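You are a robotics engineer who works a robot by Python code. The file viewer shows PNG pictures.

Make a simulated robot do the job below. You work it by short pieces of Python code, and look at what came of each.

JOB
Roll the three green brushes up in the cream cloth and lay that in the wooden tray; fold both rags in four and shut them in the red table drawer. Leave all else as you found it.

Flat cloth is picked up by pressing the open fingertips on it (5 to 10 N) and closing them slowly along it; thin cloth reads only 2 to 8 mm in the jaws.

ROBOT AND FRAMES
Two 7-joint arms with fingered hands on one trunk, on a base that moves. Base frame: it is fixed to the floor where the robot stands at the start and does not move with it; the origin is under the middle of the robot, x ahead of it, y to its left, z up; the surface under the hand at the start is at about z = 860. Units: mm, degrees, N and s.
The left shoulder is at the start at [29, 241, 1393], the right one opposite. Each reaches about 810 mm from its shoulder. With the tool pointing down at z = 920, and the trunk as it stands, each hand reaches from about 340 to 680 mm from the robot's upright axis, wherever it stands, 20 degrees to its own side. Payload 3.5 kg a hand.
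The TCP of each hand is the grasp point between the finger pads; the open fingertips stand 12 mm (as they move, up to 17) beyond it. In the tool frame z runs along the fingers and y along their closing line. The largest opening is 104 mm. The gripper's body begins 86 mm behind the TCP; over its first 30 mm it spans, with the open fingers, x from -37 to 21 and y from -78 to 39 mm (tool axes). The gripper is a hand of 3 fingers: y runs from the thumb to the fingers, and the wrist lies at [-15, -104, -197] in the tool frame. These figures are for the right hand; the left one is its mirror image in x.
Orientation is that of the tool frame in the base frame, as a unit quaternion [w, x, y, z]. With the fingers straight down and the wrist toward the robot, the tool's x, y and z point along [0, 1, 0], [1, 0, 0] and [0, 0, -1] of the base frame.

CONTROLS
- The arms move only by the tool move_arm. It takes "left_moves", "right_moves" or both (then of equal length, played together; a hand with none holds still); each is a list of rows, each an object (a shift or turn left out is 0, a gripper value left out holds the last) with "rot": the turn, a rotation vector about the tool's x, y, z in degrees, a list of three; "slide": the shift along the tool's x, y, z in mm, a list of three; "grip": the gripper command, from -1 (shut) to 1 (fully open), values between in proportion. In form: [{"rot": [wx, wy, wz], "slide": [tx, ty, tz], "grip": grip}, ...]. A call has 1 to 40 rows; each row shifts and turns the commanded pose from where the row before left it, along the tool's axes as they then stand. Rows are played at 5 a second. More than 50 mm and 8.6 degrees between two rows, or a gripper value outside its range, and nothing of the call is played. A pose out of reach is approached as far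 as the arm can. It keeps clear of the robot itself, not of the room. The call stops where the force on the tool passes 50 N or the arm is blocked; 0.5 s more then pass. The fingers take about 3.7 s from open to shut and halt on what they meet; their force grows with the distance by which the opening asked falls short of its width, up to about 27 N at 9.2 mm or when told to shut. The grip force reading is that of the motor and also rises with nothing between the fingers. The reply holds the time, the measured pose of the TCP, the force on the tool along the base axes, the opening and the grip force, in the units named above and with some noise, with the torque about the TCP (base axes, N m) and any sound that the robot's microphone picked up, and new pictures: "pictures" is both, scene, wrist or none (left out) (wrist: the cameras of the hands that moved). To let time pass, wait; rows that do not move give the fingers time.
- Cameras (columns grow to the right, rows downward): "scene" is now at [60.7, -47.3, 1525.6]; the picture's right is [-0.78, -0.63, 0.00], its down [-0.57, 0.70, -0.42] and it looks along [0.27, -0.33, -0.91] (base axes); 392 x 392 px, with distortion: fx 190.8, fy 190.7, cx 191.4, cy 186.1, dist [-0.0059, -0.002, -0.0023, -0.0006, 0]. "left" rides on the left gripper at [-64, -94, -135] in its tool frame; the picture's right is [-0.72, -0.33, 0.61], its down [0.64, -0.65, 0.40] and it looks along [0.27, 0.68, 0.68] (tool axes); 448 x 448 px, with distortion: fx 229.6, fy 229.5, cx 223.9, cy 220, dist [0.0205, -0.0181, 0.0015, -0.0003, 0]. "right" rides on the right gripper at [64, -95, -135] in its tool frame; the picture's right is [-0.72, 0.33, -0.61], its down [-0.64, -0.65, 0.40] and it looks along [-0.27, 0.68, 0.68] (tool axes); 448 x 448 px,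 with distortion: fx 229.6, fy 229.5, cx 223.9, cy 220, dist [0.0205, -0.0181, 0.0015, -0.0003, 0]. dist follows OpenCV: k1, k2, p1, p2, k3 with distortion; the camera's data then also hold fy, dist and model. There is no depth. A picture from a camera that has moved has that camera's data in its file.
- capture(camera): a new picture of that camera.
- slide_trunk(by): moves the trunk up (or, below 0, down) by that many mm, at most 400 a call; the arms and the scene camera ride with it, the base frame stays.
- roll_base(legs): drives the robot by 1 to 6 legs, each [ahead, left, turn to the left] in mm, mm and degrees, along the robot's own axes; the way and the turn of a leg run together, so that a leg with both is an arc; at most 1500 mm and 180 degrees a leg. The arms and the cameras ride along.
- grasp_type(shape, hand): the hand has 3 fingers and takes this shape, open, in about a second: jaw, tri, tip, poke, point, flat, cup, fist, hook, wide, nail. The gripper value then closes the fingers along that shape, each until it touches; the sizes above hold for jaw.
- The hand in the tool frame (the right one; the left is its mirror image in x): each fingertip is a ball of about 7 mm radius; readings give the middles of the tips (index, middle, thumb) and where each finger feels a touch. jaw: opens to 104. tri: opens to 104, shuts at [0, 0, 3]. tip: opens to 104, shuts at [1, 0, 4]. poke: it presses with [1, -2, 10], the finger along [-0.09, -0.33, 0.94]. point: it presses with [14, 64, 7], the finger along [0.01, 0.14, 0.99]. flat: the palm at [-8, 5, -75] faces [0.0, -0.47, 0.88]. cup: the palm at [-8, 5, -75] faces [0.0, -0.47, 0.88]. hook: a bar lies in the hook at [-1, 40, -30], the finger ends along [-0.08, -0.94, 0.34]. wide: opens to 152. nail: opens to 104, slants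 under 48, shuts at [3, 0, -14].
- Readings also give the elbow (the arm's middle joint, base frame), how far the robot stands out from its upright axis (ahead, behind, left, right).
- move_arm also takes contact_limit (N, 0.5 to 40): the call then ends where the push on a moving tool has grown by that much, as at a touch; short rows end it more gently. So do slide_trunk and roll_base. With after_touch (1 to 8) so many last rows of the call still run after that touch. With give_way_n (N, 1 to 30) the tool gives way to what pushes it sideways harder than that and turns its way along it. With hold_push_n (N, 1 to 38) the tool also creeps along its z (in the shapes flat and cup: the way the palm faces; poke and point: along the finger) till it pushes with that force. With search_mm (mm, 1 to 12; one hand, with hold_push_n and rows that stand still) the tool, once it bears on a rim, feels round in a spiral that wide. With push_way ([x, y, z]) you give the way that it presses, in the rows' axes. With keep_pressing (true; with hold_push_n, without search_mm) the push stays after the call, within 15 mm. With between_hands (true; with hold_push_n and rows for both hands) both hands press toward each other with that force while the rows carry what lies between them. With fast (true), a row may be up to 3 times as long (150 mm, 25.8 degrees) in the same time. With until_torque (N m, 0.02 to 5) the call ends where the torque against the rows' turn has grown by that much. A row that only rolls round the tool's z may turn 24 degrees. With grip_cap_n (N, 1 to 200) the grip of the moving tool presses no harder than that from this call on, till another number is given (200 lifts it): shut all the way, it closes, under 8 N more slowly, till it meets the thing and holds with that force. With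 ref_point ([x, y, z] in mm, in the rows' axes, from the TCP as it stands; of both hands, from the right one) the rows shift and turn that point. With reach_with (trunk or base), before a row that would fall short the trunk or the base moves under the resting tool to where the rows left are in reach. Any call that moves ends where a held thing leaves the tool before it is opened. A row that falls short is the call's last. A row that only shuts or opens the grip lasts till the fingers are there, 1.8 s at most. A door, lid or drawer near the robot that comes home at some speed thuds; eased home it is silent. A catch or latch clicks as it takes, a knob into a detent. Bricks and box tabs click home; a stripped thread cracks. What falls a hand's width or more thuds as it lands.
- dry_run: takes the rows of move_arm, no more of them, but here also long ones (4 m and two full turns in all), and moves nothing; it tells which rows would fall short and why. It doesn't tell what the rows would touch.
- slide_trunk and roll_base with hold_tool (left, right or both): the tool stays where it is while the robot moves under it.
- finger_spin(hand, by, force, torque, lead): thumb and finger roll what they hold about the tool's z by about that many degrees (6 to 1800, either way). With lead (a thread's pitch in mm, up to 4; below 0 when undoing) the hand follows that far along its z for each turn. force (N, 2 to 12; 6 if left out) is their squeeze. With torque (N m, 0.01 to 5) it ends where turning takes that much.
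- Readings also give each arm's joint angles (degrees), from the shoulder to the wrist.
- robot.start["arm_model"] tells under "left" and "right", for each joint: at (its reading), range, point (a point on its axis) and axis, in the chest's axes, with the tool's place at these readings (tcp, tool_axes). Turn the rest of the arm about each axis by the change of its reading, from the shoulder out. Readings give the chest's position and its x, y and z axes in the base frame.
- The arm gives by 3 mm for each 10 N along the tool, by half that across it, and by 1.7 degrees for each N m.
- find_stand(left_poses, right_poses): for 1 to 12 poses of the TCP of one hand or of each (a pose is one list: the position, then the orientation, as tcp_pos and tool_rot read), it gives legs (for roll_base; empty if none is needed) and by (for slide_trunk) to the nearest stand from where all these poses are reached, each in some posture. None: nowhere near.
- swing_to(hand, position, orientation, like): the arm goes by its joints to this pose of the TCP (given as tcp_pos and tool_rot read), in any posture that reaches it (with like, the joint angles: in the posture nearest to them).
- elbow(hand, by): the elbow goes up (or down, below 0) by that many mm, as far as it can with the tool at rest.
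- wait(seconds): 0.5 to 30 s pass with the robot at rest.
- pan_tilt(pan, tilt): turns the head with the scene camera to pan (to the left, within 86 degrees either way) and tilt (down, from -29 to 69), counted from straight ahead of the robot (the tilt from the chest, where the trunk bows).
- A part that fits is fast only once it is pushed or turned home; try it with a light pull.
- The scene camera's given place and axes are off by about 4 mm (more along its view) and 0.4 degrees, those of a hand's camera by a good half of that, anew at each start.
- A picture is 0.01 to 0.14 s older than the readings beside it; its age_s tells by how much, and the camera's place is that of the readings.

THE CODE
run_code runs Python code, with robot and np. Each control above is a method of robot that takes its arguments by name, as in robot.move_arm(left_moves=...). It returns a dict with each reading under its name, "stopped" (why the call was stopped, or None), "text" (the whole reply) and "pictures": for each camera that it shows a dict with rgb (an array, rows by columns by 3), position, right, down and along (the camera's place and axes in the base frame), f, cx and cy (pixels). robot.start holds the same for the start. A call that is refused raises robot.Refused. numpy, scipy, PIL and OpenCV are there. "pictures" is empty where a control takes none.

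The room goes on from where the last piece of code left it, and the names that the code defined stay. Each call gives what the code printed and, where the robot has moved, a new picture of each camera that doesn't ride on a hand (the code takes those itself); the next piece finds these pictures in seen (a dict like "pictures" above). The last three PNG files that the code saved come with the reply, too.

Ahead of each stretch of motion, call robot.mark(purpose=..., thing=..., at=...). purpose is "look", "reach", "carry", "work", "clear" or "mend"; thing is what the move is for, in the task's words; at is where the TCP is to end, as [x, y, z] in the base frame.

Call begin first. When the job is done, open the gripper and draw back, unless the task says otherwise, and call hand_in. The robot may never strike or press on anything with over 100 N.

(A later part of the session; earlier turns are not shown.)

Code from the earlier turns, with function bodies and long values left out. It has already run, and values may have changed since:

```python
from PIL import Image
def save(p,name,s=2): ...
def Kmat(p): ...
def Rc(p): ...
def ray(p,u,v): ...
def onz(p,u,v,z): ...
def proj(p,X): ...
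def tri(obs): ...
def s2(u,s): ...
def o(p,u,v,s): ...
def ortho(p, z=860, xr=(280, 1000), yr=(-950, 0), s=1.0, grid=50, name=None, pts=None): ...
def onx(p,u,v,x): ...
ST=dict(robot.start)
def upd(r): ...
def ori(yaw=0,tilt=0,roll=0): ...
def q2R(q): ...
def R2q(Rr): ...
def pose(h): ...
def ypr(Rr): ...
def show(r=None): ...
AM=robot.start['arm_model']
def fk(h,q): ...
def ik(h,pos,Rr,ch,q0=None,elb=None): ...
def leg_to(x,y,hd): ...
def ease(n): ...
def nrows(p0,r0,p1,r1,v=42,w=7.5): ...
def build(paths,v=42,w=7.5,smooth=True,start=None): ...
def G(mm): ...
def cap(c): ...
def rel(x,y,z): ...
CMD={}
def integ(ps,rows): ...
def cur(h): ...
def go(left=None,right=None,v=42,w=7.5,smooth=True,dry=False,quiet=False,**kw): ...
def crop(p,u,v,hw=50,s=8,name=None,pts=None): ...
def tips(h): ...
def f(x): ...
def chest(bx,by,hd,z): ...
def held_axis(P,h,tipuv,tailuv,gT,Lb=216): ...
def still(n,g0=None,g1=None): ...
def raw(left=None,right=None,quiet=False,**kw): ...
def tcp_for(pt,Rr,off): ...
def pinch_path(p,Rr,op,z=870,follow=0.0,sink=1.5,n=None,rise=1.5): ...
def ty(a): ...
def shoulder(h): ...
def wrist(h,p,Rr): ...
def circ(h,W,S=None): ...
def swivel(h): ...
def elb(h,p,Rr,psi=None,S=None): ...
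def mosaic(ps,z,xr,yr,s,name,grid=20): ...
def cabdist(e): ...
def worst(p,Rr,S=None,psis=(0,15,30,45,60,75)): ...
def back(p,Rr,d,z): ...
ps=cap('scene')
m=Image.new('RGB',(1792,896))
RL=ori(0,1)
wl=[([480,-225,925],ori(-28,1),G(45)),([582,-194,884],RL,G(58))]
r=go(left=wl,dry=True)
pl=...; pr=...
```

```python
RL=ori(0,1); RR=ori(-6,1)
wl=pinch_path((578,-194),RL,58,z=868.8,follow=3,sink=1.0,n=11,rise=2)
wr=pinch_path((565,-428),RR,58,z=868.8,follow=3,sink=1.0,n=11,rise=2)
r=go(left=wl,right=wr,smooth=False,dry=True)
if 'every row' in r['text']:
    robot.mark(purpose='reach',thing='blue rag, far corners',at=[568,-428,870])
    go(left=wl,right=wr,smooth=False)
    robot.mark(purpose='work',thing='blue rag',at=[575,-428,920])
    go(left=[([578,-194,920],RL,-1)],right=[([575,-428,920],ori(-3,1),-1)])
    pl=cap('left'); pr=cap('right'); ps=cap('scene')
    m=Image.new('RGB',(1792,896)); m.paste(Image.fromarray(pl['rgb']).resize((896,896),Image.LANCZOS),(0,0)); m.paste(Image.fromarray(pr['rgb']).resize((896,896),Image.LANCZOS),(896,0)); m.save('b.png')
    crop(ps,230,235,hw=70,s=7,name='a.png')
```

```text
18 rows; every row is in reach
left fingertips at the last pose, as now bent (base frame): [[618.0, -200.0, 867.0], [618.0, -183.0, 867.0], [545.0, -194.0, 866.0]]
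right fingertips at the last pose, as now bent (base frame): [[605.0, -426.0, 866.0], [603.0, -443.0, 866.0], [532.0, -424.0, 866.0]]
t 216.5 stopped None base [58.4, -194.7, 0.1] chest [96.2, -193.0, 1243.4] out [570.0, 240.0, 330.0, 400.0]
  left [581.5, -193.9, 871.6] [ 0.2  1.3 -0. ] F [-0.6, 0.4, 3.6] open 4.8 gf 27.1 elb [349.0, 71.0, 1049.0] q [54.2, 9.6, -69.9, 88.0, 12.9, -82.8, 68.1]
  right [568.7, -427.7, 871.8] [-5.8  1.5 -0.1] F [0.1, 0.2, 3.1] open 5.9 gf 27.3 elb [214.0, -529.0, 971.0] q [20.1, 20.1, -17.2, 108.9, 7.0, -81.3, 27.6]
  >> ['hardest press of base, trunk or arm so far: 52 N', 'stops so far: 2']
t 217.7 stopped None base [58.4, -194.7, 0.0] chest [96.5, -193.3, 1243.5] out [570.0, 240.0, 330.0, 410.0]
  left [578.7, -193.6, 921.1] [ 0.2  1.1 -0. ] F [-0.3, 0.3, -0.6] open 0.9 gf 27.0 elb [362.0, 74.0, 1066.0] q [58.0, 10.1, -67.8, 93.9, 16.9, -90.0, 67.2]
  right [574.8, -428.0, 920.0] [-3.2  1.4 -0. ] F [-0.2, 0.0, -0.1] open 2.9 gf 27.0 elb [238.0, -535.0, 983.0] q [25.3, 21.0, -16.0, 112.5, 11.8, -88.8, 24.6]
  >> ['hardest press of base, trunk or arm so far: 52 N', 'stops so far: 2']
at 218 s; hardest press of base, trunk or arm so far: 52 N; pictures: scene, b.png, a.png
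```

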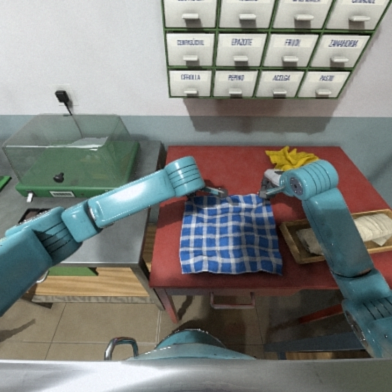

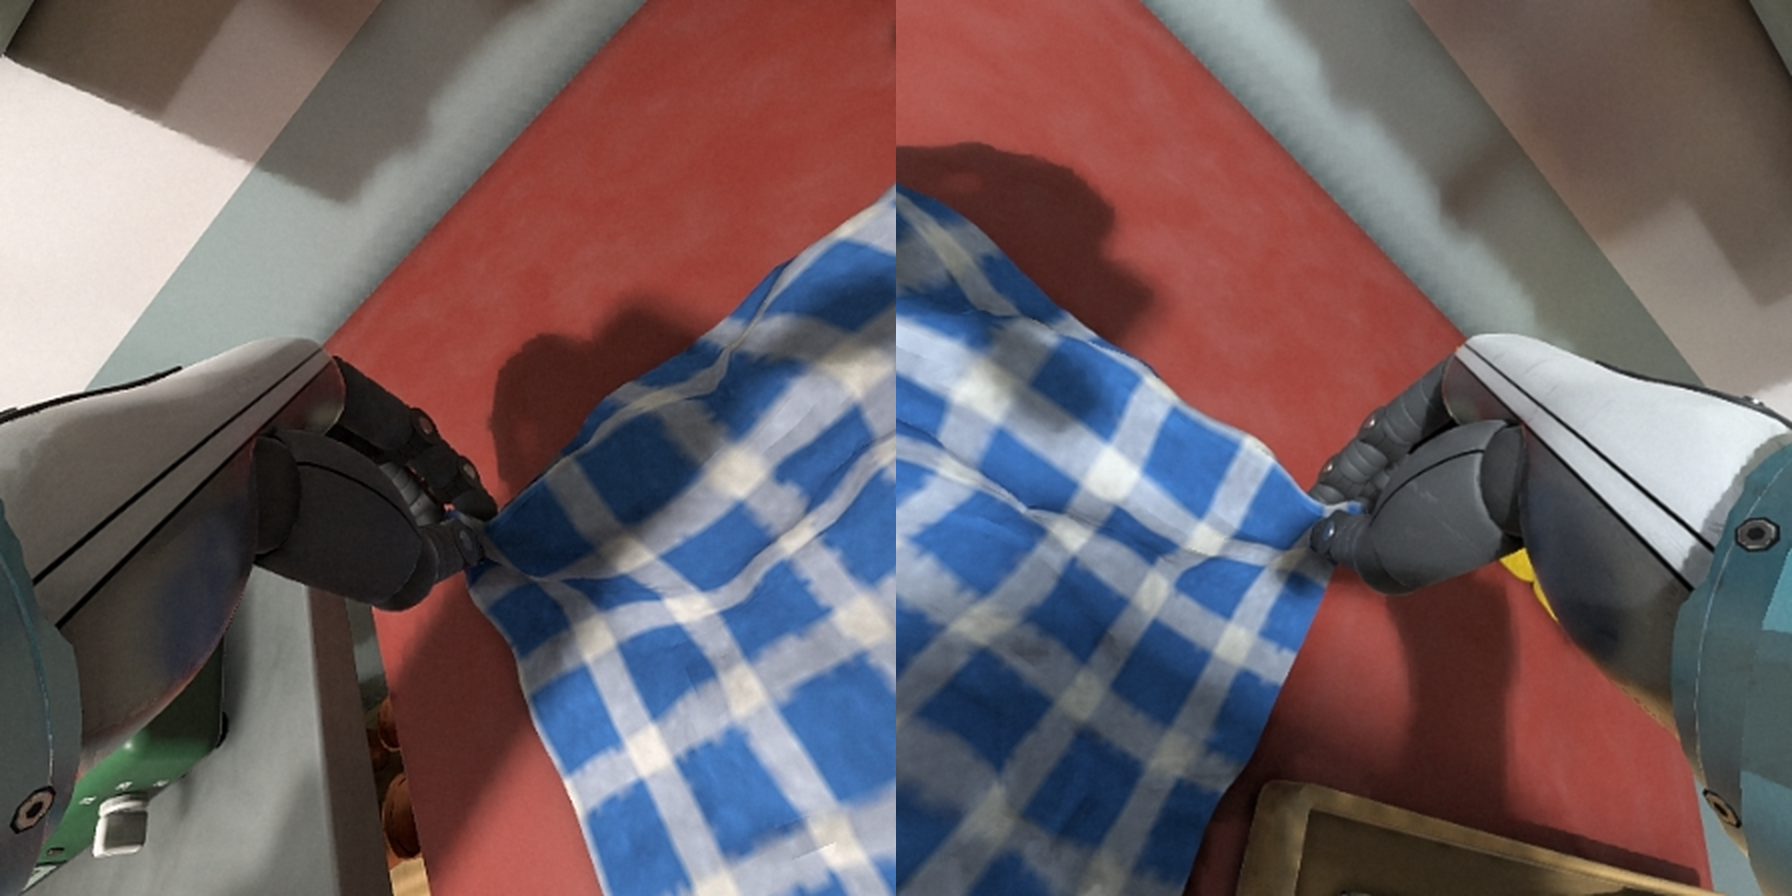

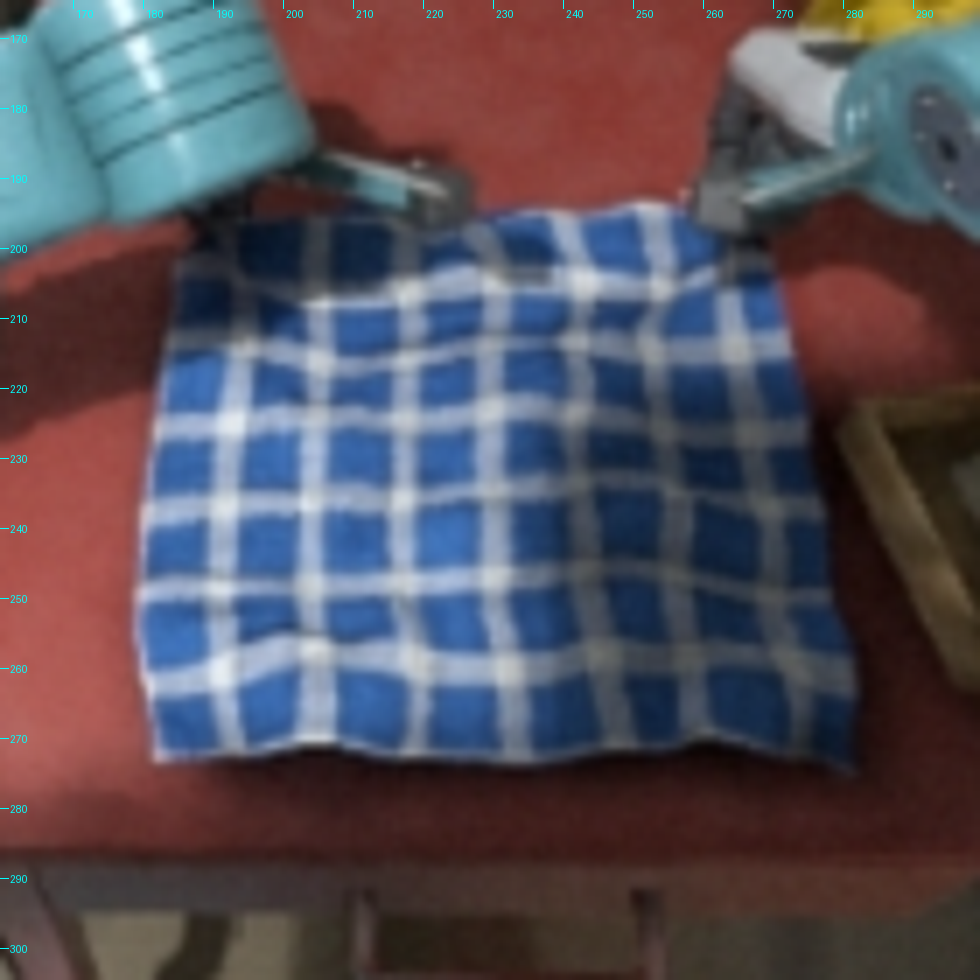

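```python
print(AM['left']['range'])
ortho(ps,z=862,xr=(300,640),yr=(-520,-80),s=2.5,grid=20,name='a.png')
path=[(487,1118,14),(450,1070,10),(380,1000,6),(335,950,3),(390,935,2),(442,878,1)]
for bx,by,cz in[(-30,-125,1393),(-50,-125,1393),(-50,-125,1343),(-70,-125,1343)]:
    ch=chest(bx,by,0,cz); print('stand',bx,by,cz)
    for x,z,t in path:
        a=ik('left',np.array([x,-125,z]),ori(0,t),ch,q0=ST['left_joint angles']); b=ik('right',np.array([x,-361,z]),ori(0,t),ch,q0=ST['right_joint angles'])
        print('  ',x,z,a[0],a[1],b[0],b[1],b[2])
print(robot.find_stand(left_poses=[[x,-125,z]+list(np.roll(ori(0,t).as_quat(),1)) for x,z,t in path],right_poses=[[x,-361,z]+list(np.roll(ori(0,t).as_quat(),1)) for x,z,t in path])['text'])
```

```text
[[-66.0, 170.0], [-23.0, 147.0], [-147.0, 147.0], [2.0, 144.0], [-164.0, 164.0], [-115.0, 115.0], [-172.0, 172.0]]
stand -30 -125 1393
   487 1118 0.0 [ 57.  12. -71.  99.   8. -89.  71.] 0.0 [ 21.  23. -15. 116.  11. -80.  23.] [ 121. -477. 1138.]
   450 1070 0.0 [ 52.  13. -73. 101.   7. -90.  74.] 0.0 [ 13.  24. -15. 119.  10. -78.  24.] [  84. -482. 1125.]
   380 1000 0.0 [ 43.  15. -80. 105.   1. -90.  80.] 0.0 [ -2.  26. -15. 123.   6. -71.  27.] [   9. -490. 1116.]
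   335 950 0.0 [ 37.  15. -84. 104.  -3. -89.  84.] 0.0 [-11.  26. -16. 121.   2. -64.  29.] [ -34. -491. 1119.]
   390 935 0.0 [ 40.  13. -80.  92.   2. -79.  80.] 0.0 [ -0.  24. -18. 109.   6. -63.  27.] [  19. -479. 1112.]
   442 878 0.0 [ 41.   6. -78.  68.   3. -62.  77.] 0.0 [ 10.  19. -21.  86.   6. -52.  24.] [  68. -454. 1111.]
stand -50 -125 1393
   487 1118 0.0 [ 58.  11. -70.  94.   9. -86.  70.] 0.0 [ 24.  22. -16. 112.  11. -78.  22.] [ 116. -472. 1143.]
   450 1070 0.0 [ 53.  12. -73.  97.   8. -87.  72.] 0.0 [ 17.  23. -16. 114.  11. -77.  24.] [  80. -477. 1129.]
   380 1000 0.0 [ 44.  14. -78. 101.   2. -88.  79.] 0.0 [  2.  25. -16. 119.   7. -71.  26.] [   8. -486. 1116.]
   335 950 0.0 [ 38.  15. -82. 101.  -1. -86.  82.] 0.0 [ -7.  25. -16. 118.   4. -65.  28.] [ -35. -488. 1116.]
   390 935 0.0 [ 41.  12. -79.  88.   3. -77.  78.] 0.0 [  4.  23. -19. 105.   7. -63.  26.] [  17. -474. 1112.]
   442 878 0.0 [ 43.   4. -77.  62.   4. -59.  75.] 0.0 [ 14.  18. -21.  82.   7. -51.  22.] [  67. -448. 1114.]
stand -50 -125 1343
   487 1118 0.0 [ 63.  11. -67.  99.  13. -93.  67.] 0.0 [ 31.  22. -14. 116.  14. -88.  22.] [ 145. -473. 1106.]
   450 1070 0.0 [ 58.  12. -69. 103.  12. -94.  70.] 0.0 [ 22.  24. -14. 120.  13. -87.  23.] [ 107. -479. 1088.]
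   380 1000 0.0 [ 48.  14. -76. 109.   6. -96.  77.] 0.0 [  5.  26. -14. 127.  10. -81.  26.] [  28. -490. 1069.]
   335 950 0.0 [ 42.  15. -80. 110.   2. -95.  80.] 0.0 [ -5.  27. -14. 128.   7. -75.  28.] [ -22. -494. 1068.]
   390 935 0.0 [ 45.  13. -77.  98.   6. -86.  76.] 0.0 [  5.  24. -17. 115.   9. -73.  25.] [  28. -482. 1065.]
   442 878 0.0 [ 46.   8. -76.  76.   7. -70.  73.] 0.0 [ 14.  20. -20.  94.   9. -61.  23.] [  67. -461. 1065.]
stand -70 -125 1343
   487 1118 0.0 [ 65.  10. -66.  94.  14. -90.  66.] 0.0 [ 34.  21. -15. 111.  14. -86.  21.] [ 137. -468. 1113.]
   450 1070 0.0 [ 59.  11. -69.  98.  13. -91.  69.] 0.0 [ 25.  23. -15. 116.  13. -85.  22.] [ 101. -475. 1093.]
   380 1000 0.0 [ 50.  14. -74. 105.   7. -93.  75.] 0.0 [  9.  25. -14. 123.  10. -81.  25.] [  26. -486. 1070.]
   335 950 0.0 [ 44.  15. -78. 107.   4. -92.  79.] 0.0 [ -1.  26. -15. 124.   8. -75.  27.] [ -23. -491. 1066.]
   390 935 0.0 [ 47.  12. -75.  94.   8. -83.  75.] 0.0 [  9.  23. -17. 111.  10. -72.  24.] [  25. -478. 1066.]
   442 878 0.0 [ 47.   6. -75.  71.   8. -67.  71.] 0.0 [ 17.  19. -20.  89.  10. -60.  21.] [  66. -455. 1069.]
legs: []
by: 200.0
at 218 s; hardest press of base, trunk or arm so far: 52 N; pictures: scene, a.png
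```

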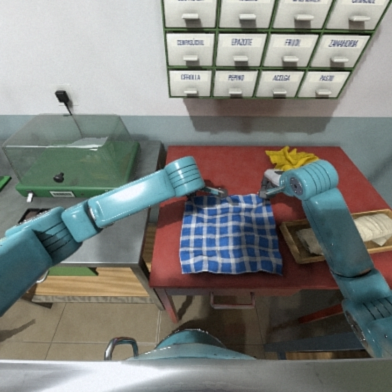

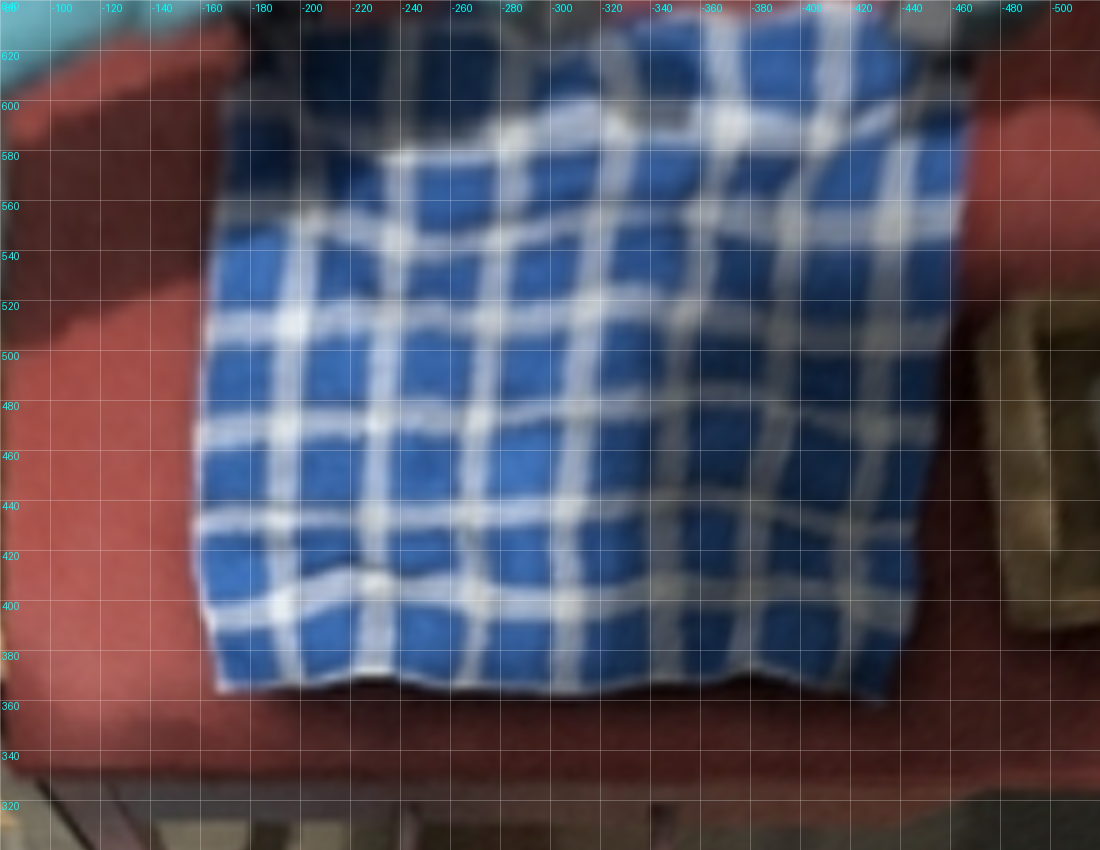

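```python
robot.mark(purpose='work',thing='blue rag',at=[487,-360,1118])
r=upd(robot.slide_trunk(by=150)); CMD.clear(); show(r)
pL,_=pose('left'); pR,_=pose('right')
wl=[([577,-193,1120],ori(0,4),-1)]; wr=[([577,-429,1120],ori(-3,4),-1)]
r=go(left=wl,right=wr,dry=True)
if 'every row' in r['text']:
    go(left=wl,right=wr,v=25)
    r=upd(robot.roll_base(legs=[leg_to(-30,-127,0)])); CMD.clear(); show(r)
    ps=cap('scene'); pl=cap('left'); pr=cap('right')
    crop(ps,230,215,hw=80,s=6,name='a.png')
    m=Image.new('RGB',(1792,896)); m.paste(Image.fromarray(pl['rgb']).resize((896,896),Image.LANCZOS),(0,0)); m.paste(Image.fromarray(pr['rgb']).resize((896,896),Image.LANCZOS),(896,0)); m.save('b.png')
```

```text
t 220.1 stopped None base [58.4, -194.7, 0.0] chest [70.8, -193.3, 1393.1] out [560.0, 240.0, 300.0, 390.0]
  left [578.9, -193.5, 1069.6] [ 0.2  1.1 -0. ] F [-0.2, 0.2, -0.2] open 0.0 gf 26.8 elb [295.0, 18.0, 1171.0] q [40.4, -1.7, -45.1, 87.1, -0.7, -88.9, 45.2]
  right [575.3, -427.5, 1068.4] [-3.2  1.3 -0.1] F [0.5, 0.6, -0.4] open 2.9 gf 27.3 elb [229.0, -516.0, 1136.0] q [24.4, 17.3, -14.5, 105.8, 10.2, -86.8, 20.8]
3 rows; every row is in reach
left fingertips at the last pose, as now bent (base frame): [[583.0, -199.0, 1118.0], [584.0, -182.0, 1117.0], [574.0, -190.0, 1120.0]]
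right fingertips at the last pose, as now bent (base frame): [[583.0, -424.0, 1119.0], [586.0, -441.0, 1119.0], [575.0, -434.0, 1121.0]]
t 221.3 stopped None base [58.4, -194.7, 0.0] chest [70.3, -193.3, 1392.8] out [560.0, 240.0, 300.0, 390.0]
  left [576.9, -193.3, 1120.4] [ 0.1  3.8 -0.1] F [-0.2, 0.3, -0.5] open 0.0 gf 26.5 elb [313.0, 26.0, 1188.0] q [45.2, -0.1, -47.0, 93.2, 2.1, -95.2, 47.2]
  right [576.8, -430.0, 1121.8] [-2.8  4.1  0. ] F [-0.3, 0.6, -0.3] open 2.9 gf 27.7 elb [246.0, -521.0, 1147.0] q [28.4, 18.0, -13.2, 111.0, 11.8, -93.2, 20.5]
  >> ['hardest press of base, trunk or arm so far: 52 N', 'stops so far: 2']
t 222.9 stopped None base [-27.4, -121.1, -0.2] chest [-19.2, -122.9, 1392.9] out [560.0, 240.0, 310.0, 390.0]
  left [487.4, -125.6, 1121.1] [-0.2  4.1  0. ] F [0.4, 0.1, -0.4] open 0.0 gf 26.8 elb [225.0, 95.0, 1187.0] q [45.1, 0.0, -47.1, 93.4, 1.9, -95.2, 47.2]
  right [486.1, -362.2, 1122.2] [-3.2  4.1  0. ] F [-0.2, 0.0, -0.1] open 2.9 gf 27.0 elb [156.0, -452.0, 1147.0] q [28.4, 18.0, -13.2, 111.0, 11.8, -93.2, 20.4]
at 223 s; hardest press of base, trunk or arm so far: 52 N; pictures: scene, a.png, b.png
```

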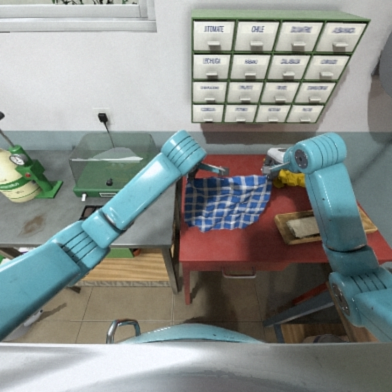

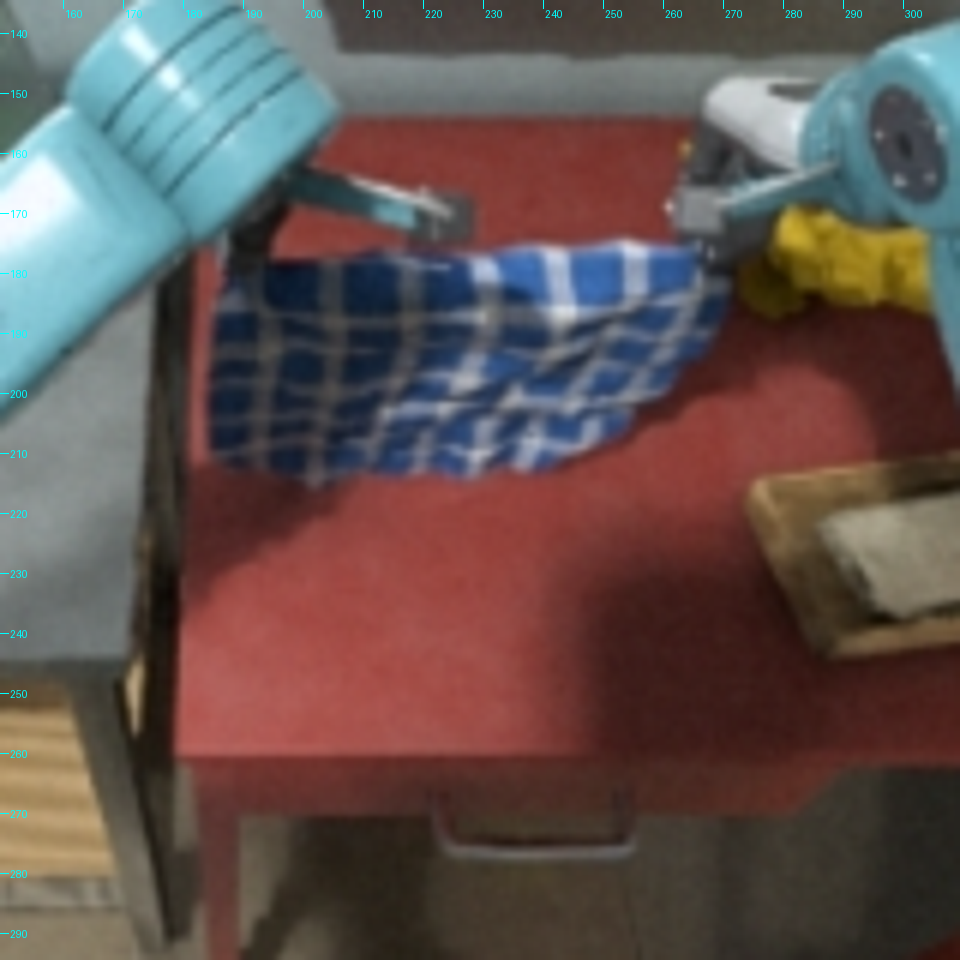

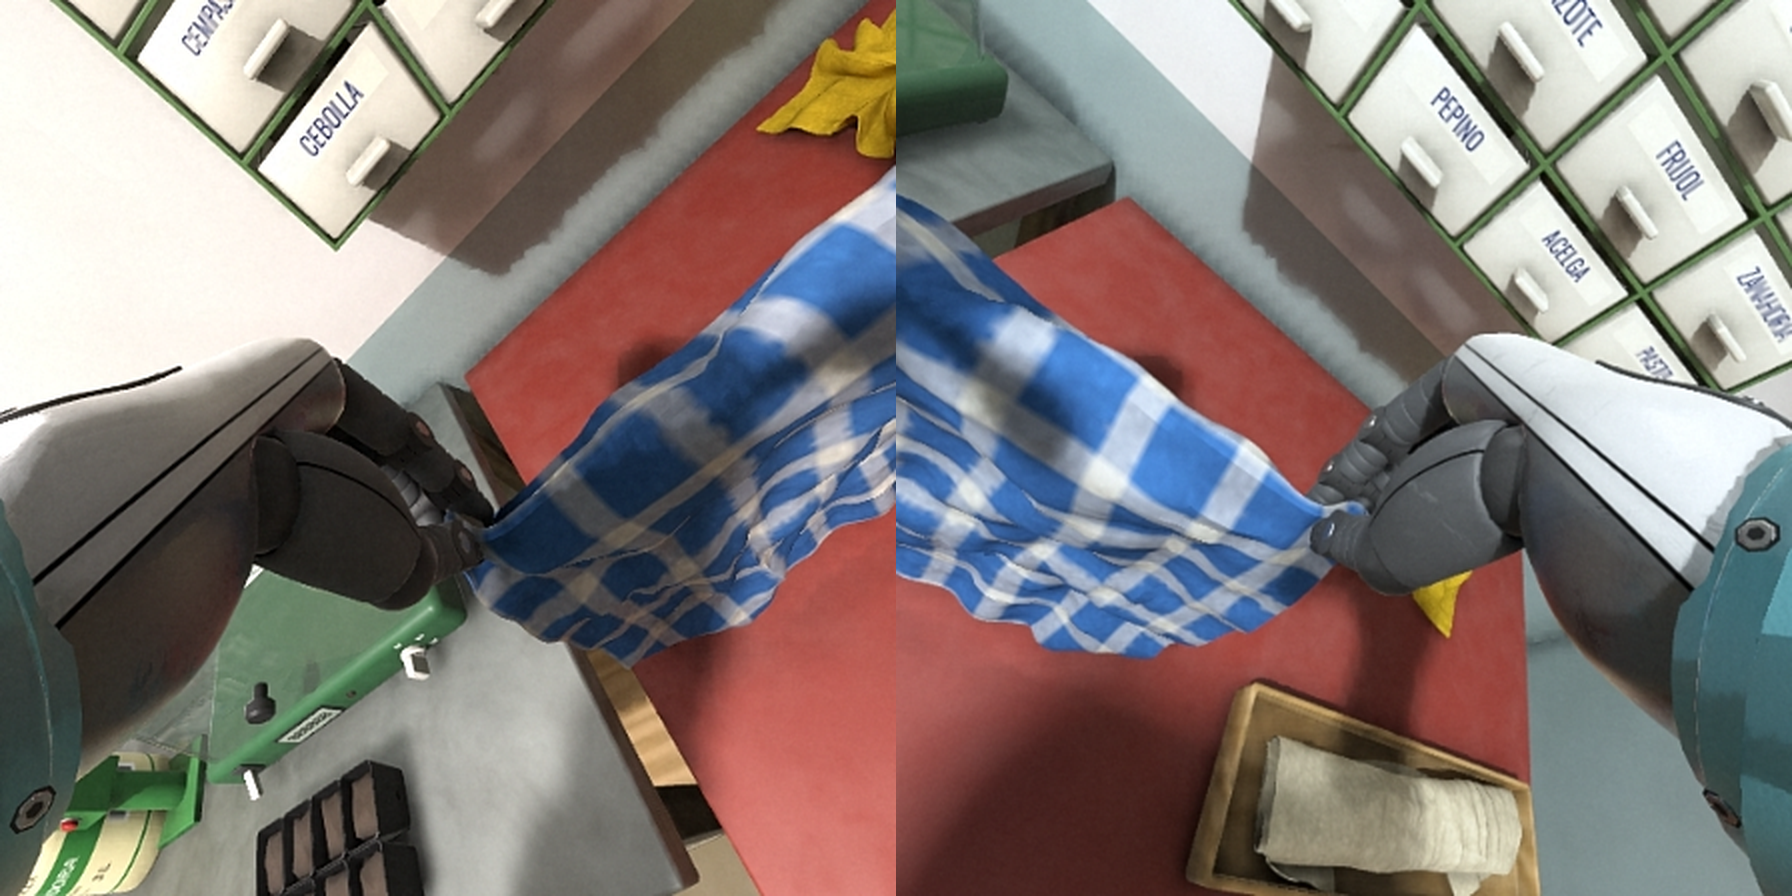

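```python
ps=cap('scene'); pl=cap('left'); pr=cap('right')
crop(ps,228,195,hw=52,s=9,name='a.png')
crop(pl,340,290,hw=105,s=4,name='b.png')
crop(pr,105,270,hw=105,s=4,name='c.png')
```

```text
at 226 s; hardest press of base, trunk or arm so far: 52 N; pictures: a.png, b.png, c.png
```

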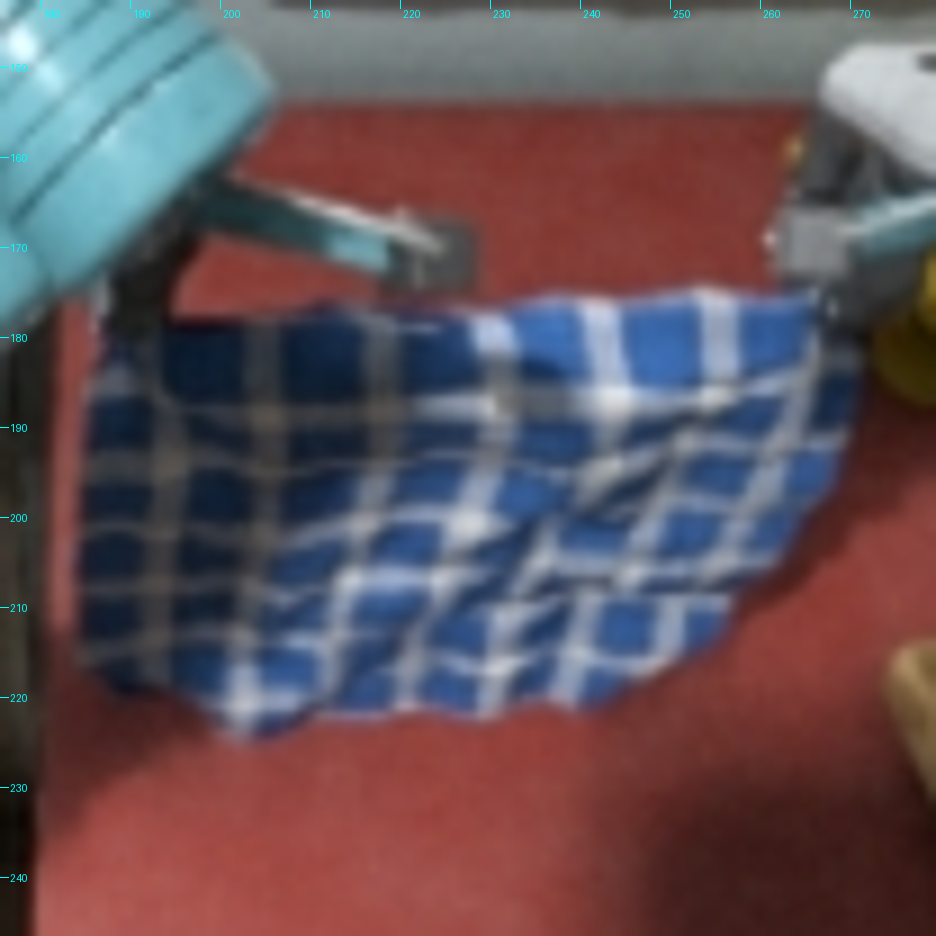

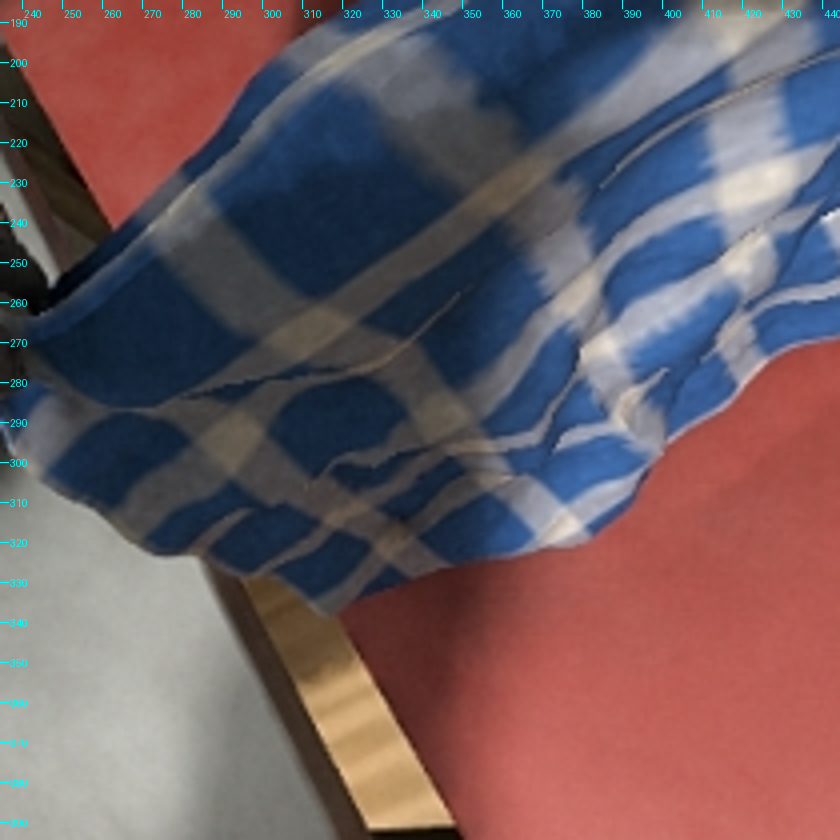

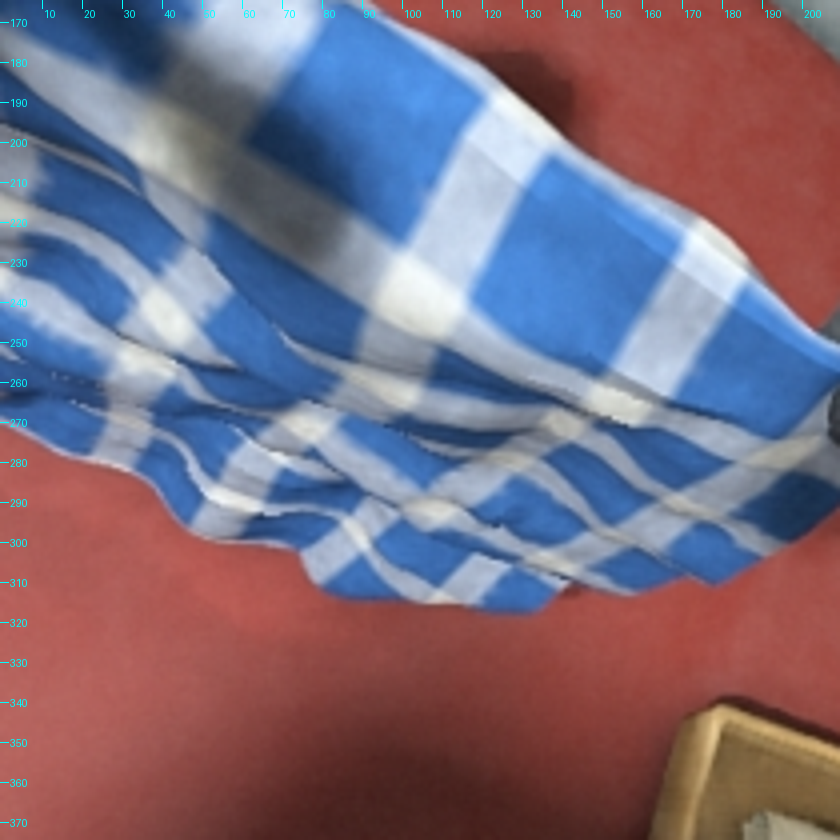

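```python
print(tri([(ps,202,224),(pl,374,320)]))
def two(pts,yl,yr,g=-1):
    return [([x,yl,z],ori(0,t),g) for x,z,t in pts],[([x,yr,z],ori(-3,t),g) for x,z,t in pts]
wl,wr=two([(522,1112,4),(495,1090,4),(420,1022,3),(335,946,1)],-128,-365)
r=go(left=wl,right=wr,v=18,dry=True)
if 'every row' in r['text']:
    robot.mark(purpose='work',thing='blue rag',at=[335,-365,946])
    go(left=wl,right=wr,v=18)
    ps=cap('scene'); pl=cap('left'); pr=cap('right')
    ortho(ps,z=862,xr=(280,600),yr=(-440,-60),s=2.5,grid=20,name='a.png')
    mosaic([pl,pr],862,(340,580),(-440,-60),2.5,'b.png')
```

```text
(array([ 465.8, -167. ,  888.1]), [1.1, 1.1])
18 rows; every row is in reach
left fingertips at the last pose, as now bent (base frame): [[342.0, -134.0, 943.0], [343.0, -117.0, 942.0], [333.0, -125.0, 945.0]]
right fingertips at the last pose, as now bent (base frame): [[342.0, -360.0, 943.0], [345.0, -378.0, 943.0], [333.0, -370.0, 946.0]]
t 230.4 stopped None base [-27.7, -120.9, -0.2] chest [-18.4, -123.6, 1392.8] out [410.0, 240.0, 330.0, 410.0]
  left [335.7, -128.1, 945.5] [ 0.2  1.1 -0.1] F [0.2, -0.2, -0.1] open 0.0 gf 26.3 elb [113.0, 141.0, 1111.0] q [20.6, 9.6, -64.7, 102.5, -13.2, -86.0, 65.7]
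  right [334.6, -365.8, 946.0] [-3.2  1.1 -0.2] F [0.1, 0.1, 0.2] open 2.9 gf 26.4 elb [-36.0, -468.0, 1110.0] q [-11.5, 21.4, -12.7, 120.7, 1.3, -67.5, 26.2]
  >> ['hardest press of base, trunk or arm so far: 52 N', 'stops so far: 2']
at 230 s; hardest press of base, trunk or arm so far: 52 N; pictures: scene, a.png, b.png
```

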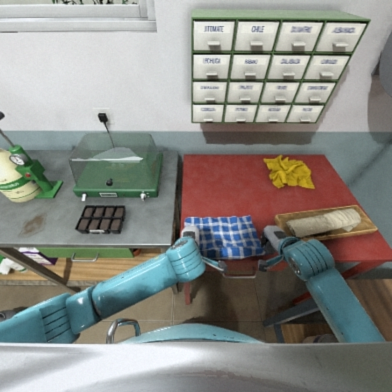

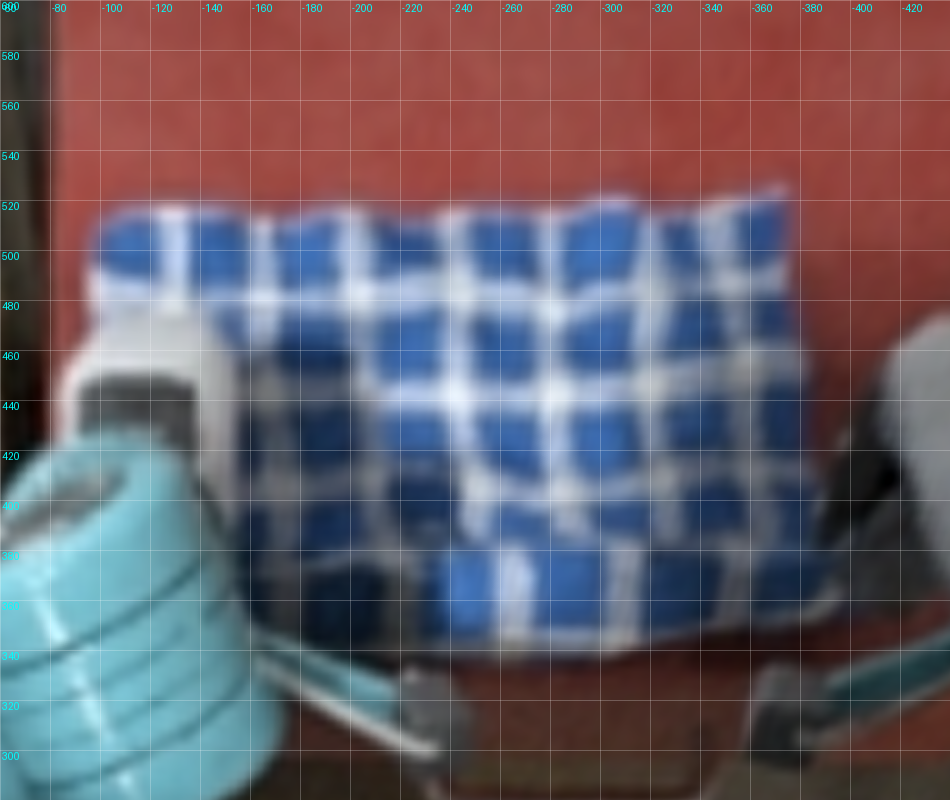

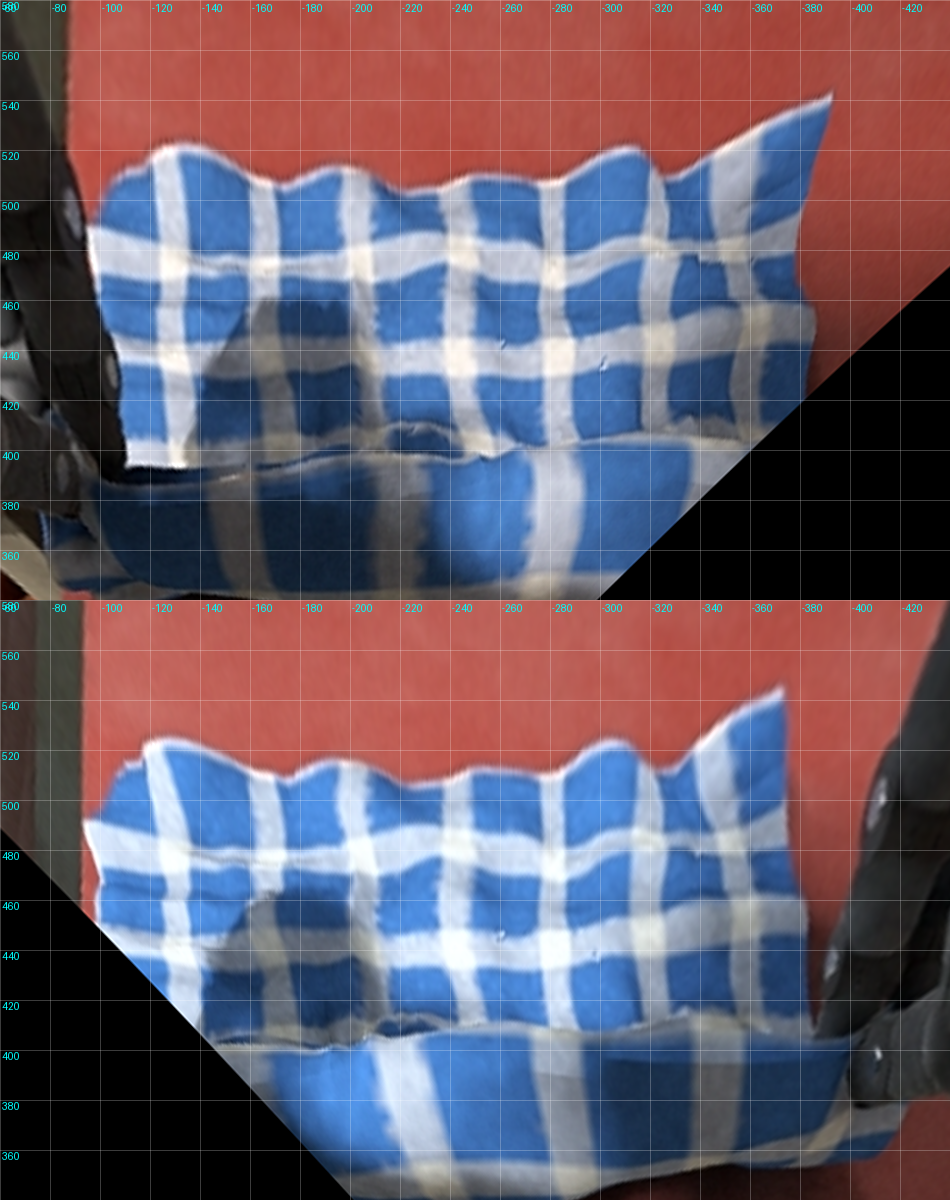

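```python
wl=[([380,-126,952],ori(0,1),-1),([428,-124,930],ori(0,2),-1),([459,-123,877],ori(0,3),-1)]
wr=[([382,-363,952],ori(-2,1),-1),([432,-361,930],ori(-1,2),-1),([466,-360,877],ori(0,3),-1)]
r=go(left=wl,right=wr,v=18,dry=True)
if 'every row' in r['text']:
    robot.mark(purpose='work',thing='blue rag',at=[466,-360,877])
    go(left=wl,right=wr,v=18)
    ps=cap('scene'); pl=cap('left'); pr=cap('right')
    ortho(ps,z=864,xr=(280,600),yr=(-440,-60),s=2.5,grid=20,name='a.png')
    mosaic([pl,pr],864,(340,580),(-440,-60),2.5,'b.png')
```

```text
12 rows; every row is in reach
left fingertips at the last pose, as now bent (base frame): [[465.0, -130.0, 874.0], [466.0, -113.0, 873.0], [456.0, -120.0, 876.0]]
right fingertips at the last pose, as now bent (base frame): [[473.0, -354.0, 874.0], [477.0, -371.0, 874.0], [465.0, -364.0, 876.0]]
t 233.4 stopped None base [-27.7, -120.9, -0.2] chest [-18.4, -123.6, 1392.3] out [540.0, 240.0, 300.0, 380.0]
  left [458.4, -123.4, 877.7] [-0.4  2.9  0.3] F [0.0, -0.5, 0.4] open 0.0 gf 26.9 elb [167.0, 97.0, 1138.0] q [31.7, 1.0, -60.0, 64.7, -9.2, -59.4, 64.1]
  right [466.0, -359.5, 876.8] [0.2 2.8 0.2] F [-0.3, 0.4, 0.7] open 2.9 gf 27.1 elb [82.0, -435.0, 1109.0] q [12.2, 15.2, -17.6, 81.3, 5.8, -49.1, 18.8]
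  >> ['hardest press of base, trunk or arm so far: 52 N', 'stops so far: 2']
at 233 s; hardest press of base, trunk or arm so far: 52 N; pictures: scene, a.png, b.png
```

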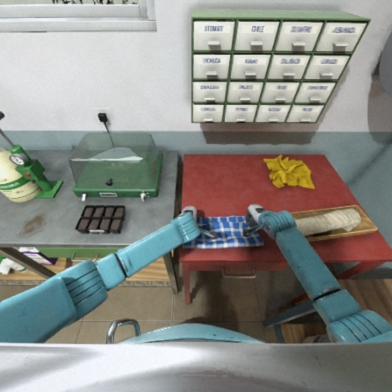

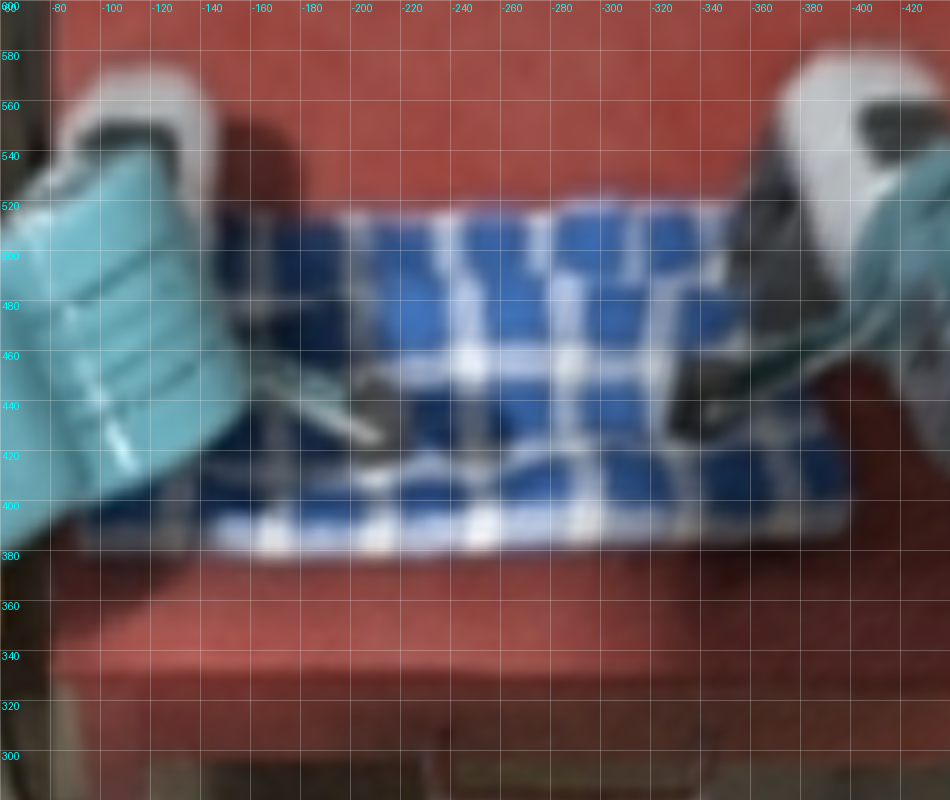

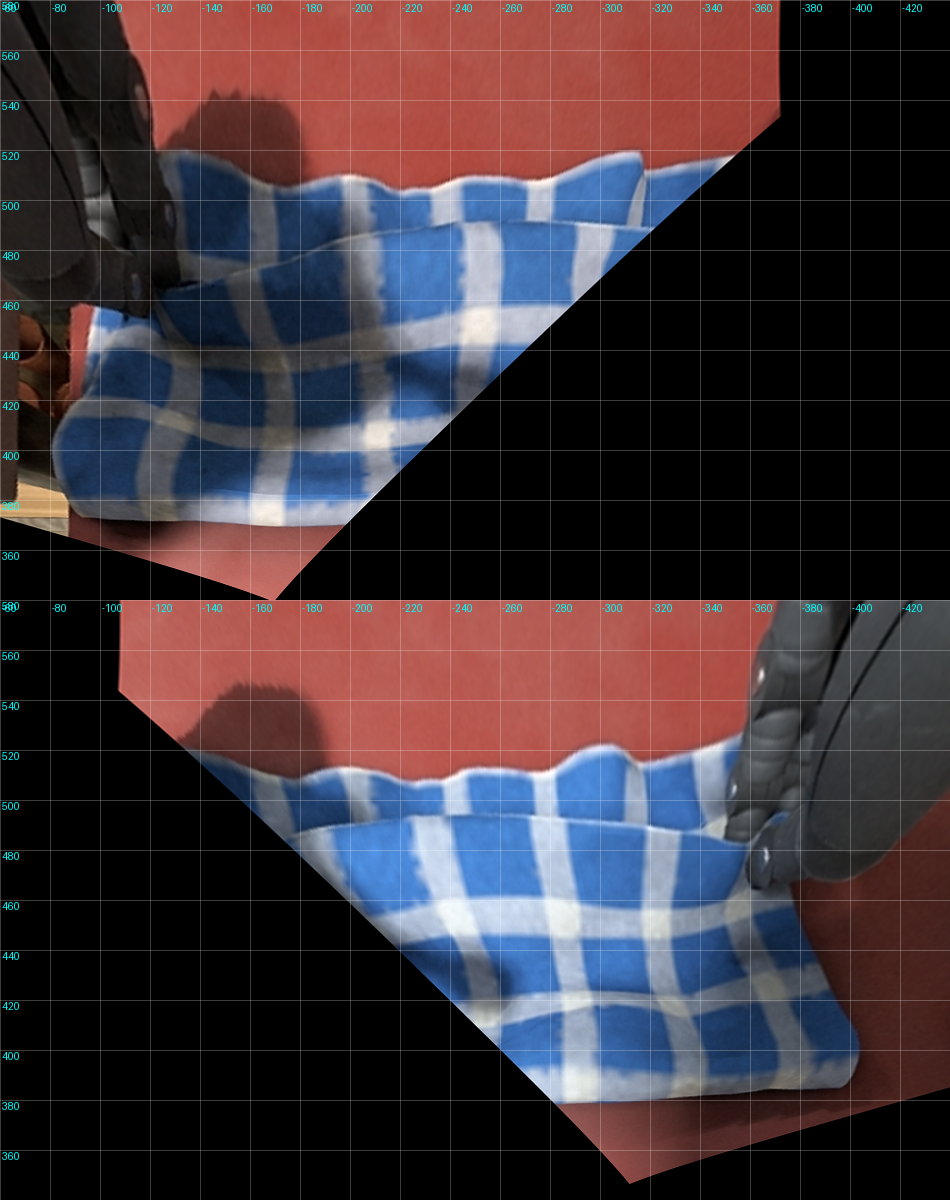

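```python
wl=[([461,-123,897],ori(0,8),-1,2),([468,-123,900],ori(0,10),G(14),3),([482,-123,905],ori(0,10),G(40),4),([486,-120,950],ori(0,8),G(50),3)]
wr=[([468,-360,897],ori(0,8),-1,2),([475,-360,900],ori(0,10),G(14),3),([489,-360,905],ori(0,10),G(40),4),([492,-385,950],ori(0,8),G(50),3)]
r=go(left=wl,right=wr,smooth=False,dry=True)
if 'every row' in r['text']:
    robot.mark(purpose='clear',thing='blue rag',at=[492,-385,950])
    go(left=wl,right=wr,smooth=False)
    ps=cap('scene'); pl=cap('left'); pr=cap('right')
    ortho(ps,z=864,xr=(280,600),yr=(-440,-60),s=2.5,grid=20,name='a.png')
    mosaic([pl,pr],864,(340,580),(-440,-60),2.5,'b.png')
```

```text
12 rows; every row is in reach
left fingertips at the last pose, as now bent (base frame): [[493.0, -126.0, 947.0], [494.0, -109.0, 946.0], [484.0, -117.0, 948.0]]
right fingertips at the last pose, as now bent (base frame): [[499.0, -379.0, 947.0], [503.0, -396.0, 948.0], [491.0, -389.0, 949.0]]
t 236.2 stopped None base [-27.7, -120.9, -0.2] chest [-18.3, -123.7, 1393.2] out [580.0, 240.0, 310.0, 400.0]
  left [486.8, -119.5, 949.5] [ 0.1  7.8 -0.2] F [0.1, 0.2, -0.1] open 47.7 gf 0.1 elb [181.0, 114.0, 1148.0] q [34.7, 4.2, -58.3, 76.1, -8.4, -66.7, 61.8]
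  right [491.9, -385.2, 949.6] [0.1 7.9 0.1] F [0.1, -0.2, -0.4] open 48.3 gf 0.1 elb [88.0, -460.0, 1119.0] q [13.8, 19.8, -15.0, 91.1, 10.0, -54.5, 17.4]
  >> ['hardest press of base, trunk or arm so far: 52 N', 'stops so far: 2']
at 236 s; hardest press of base, trunk or arm so far: 52 N; pictures: scene, a.png, b.png
```

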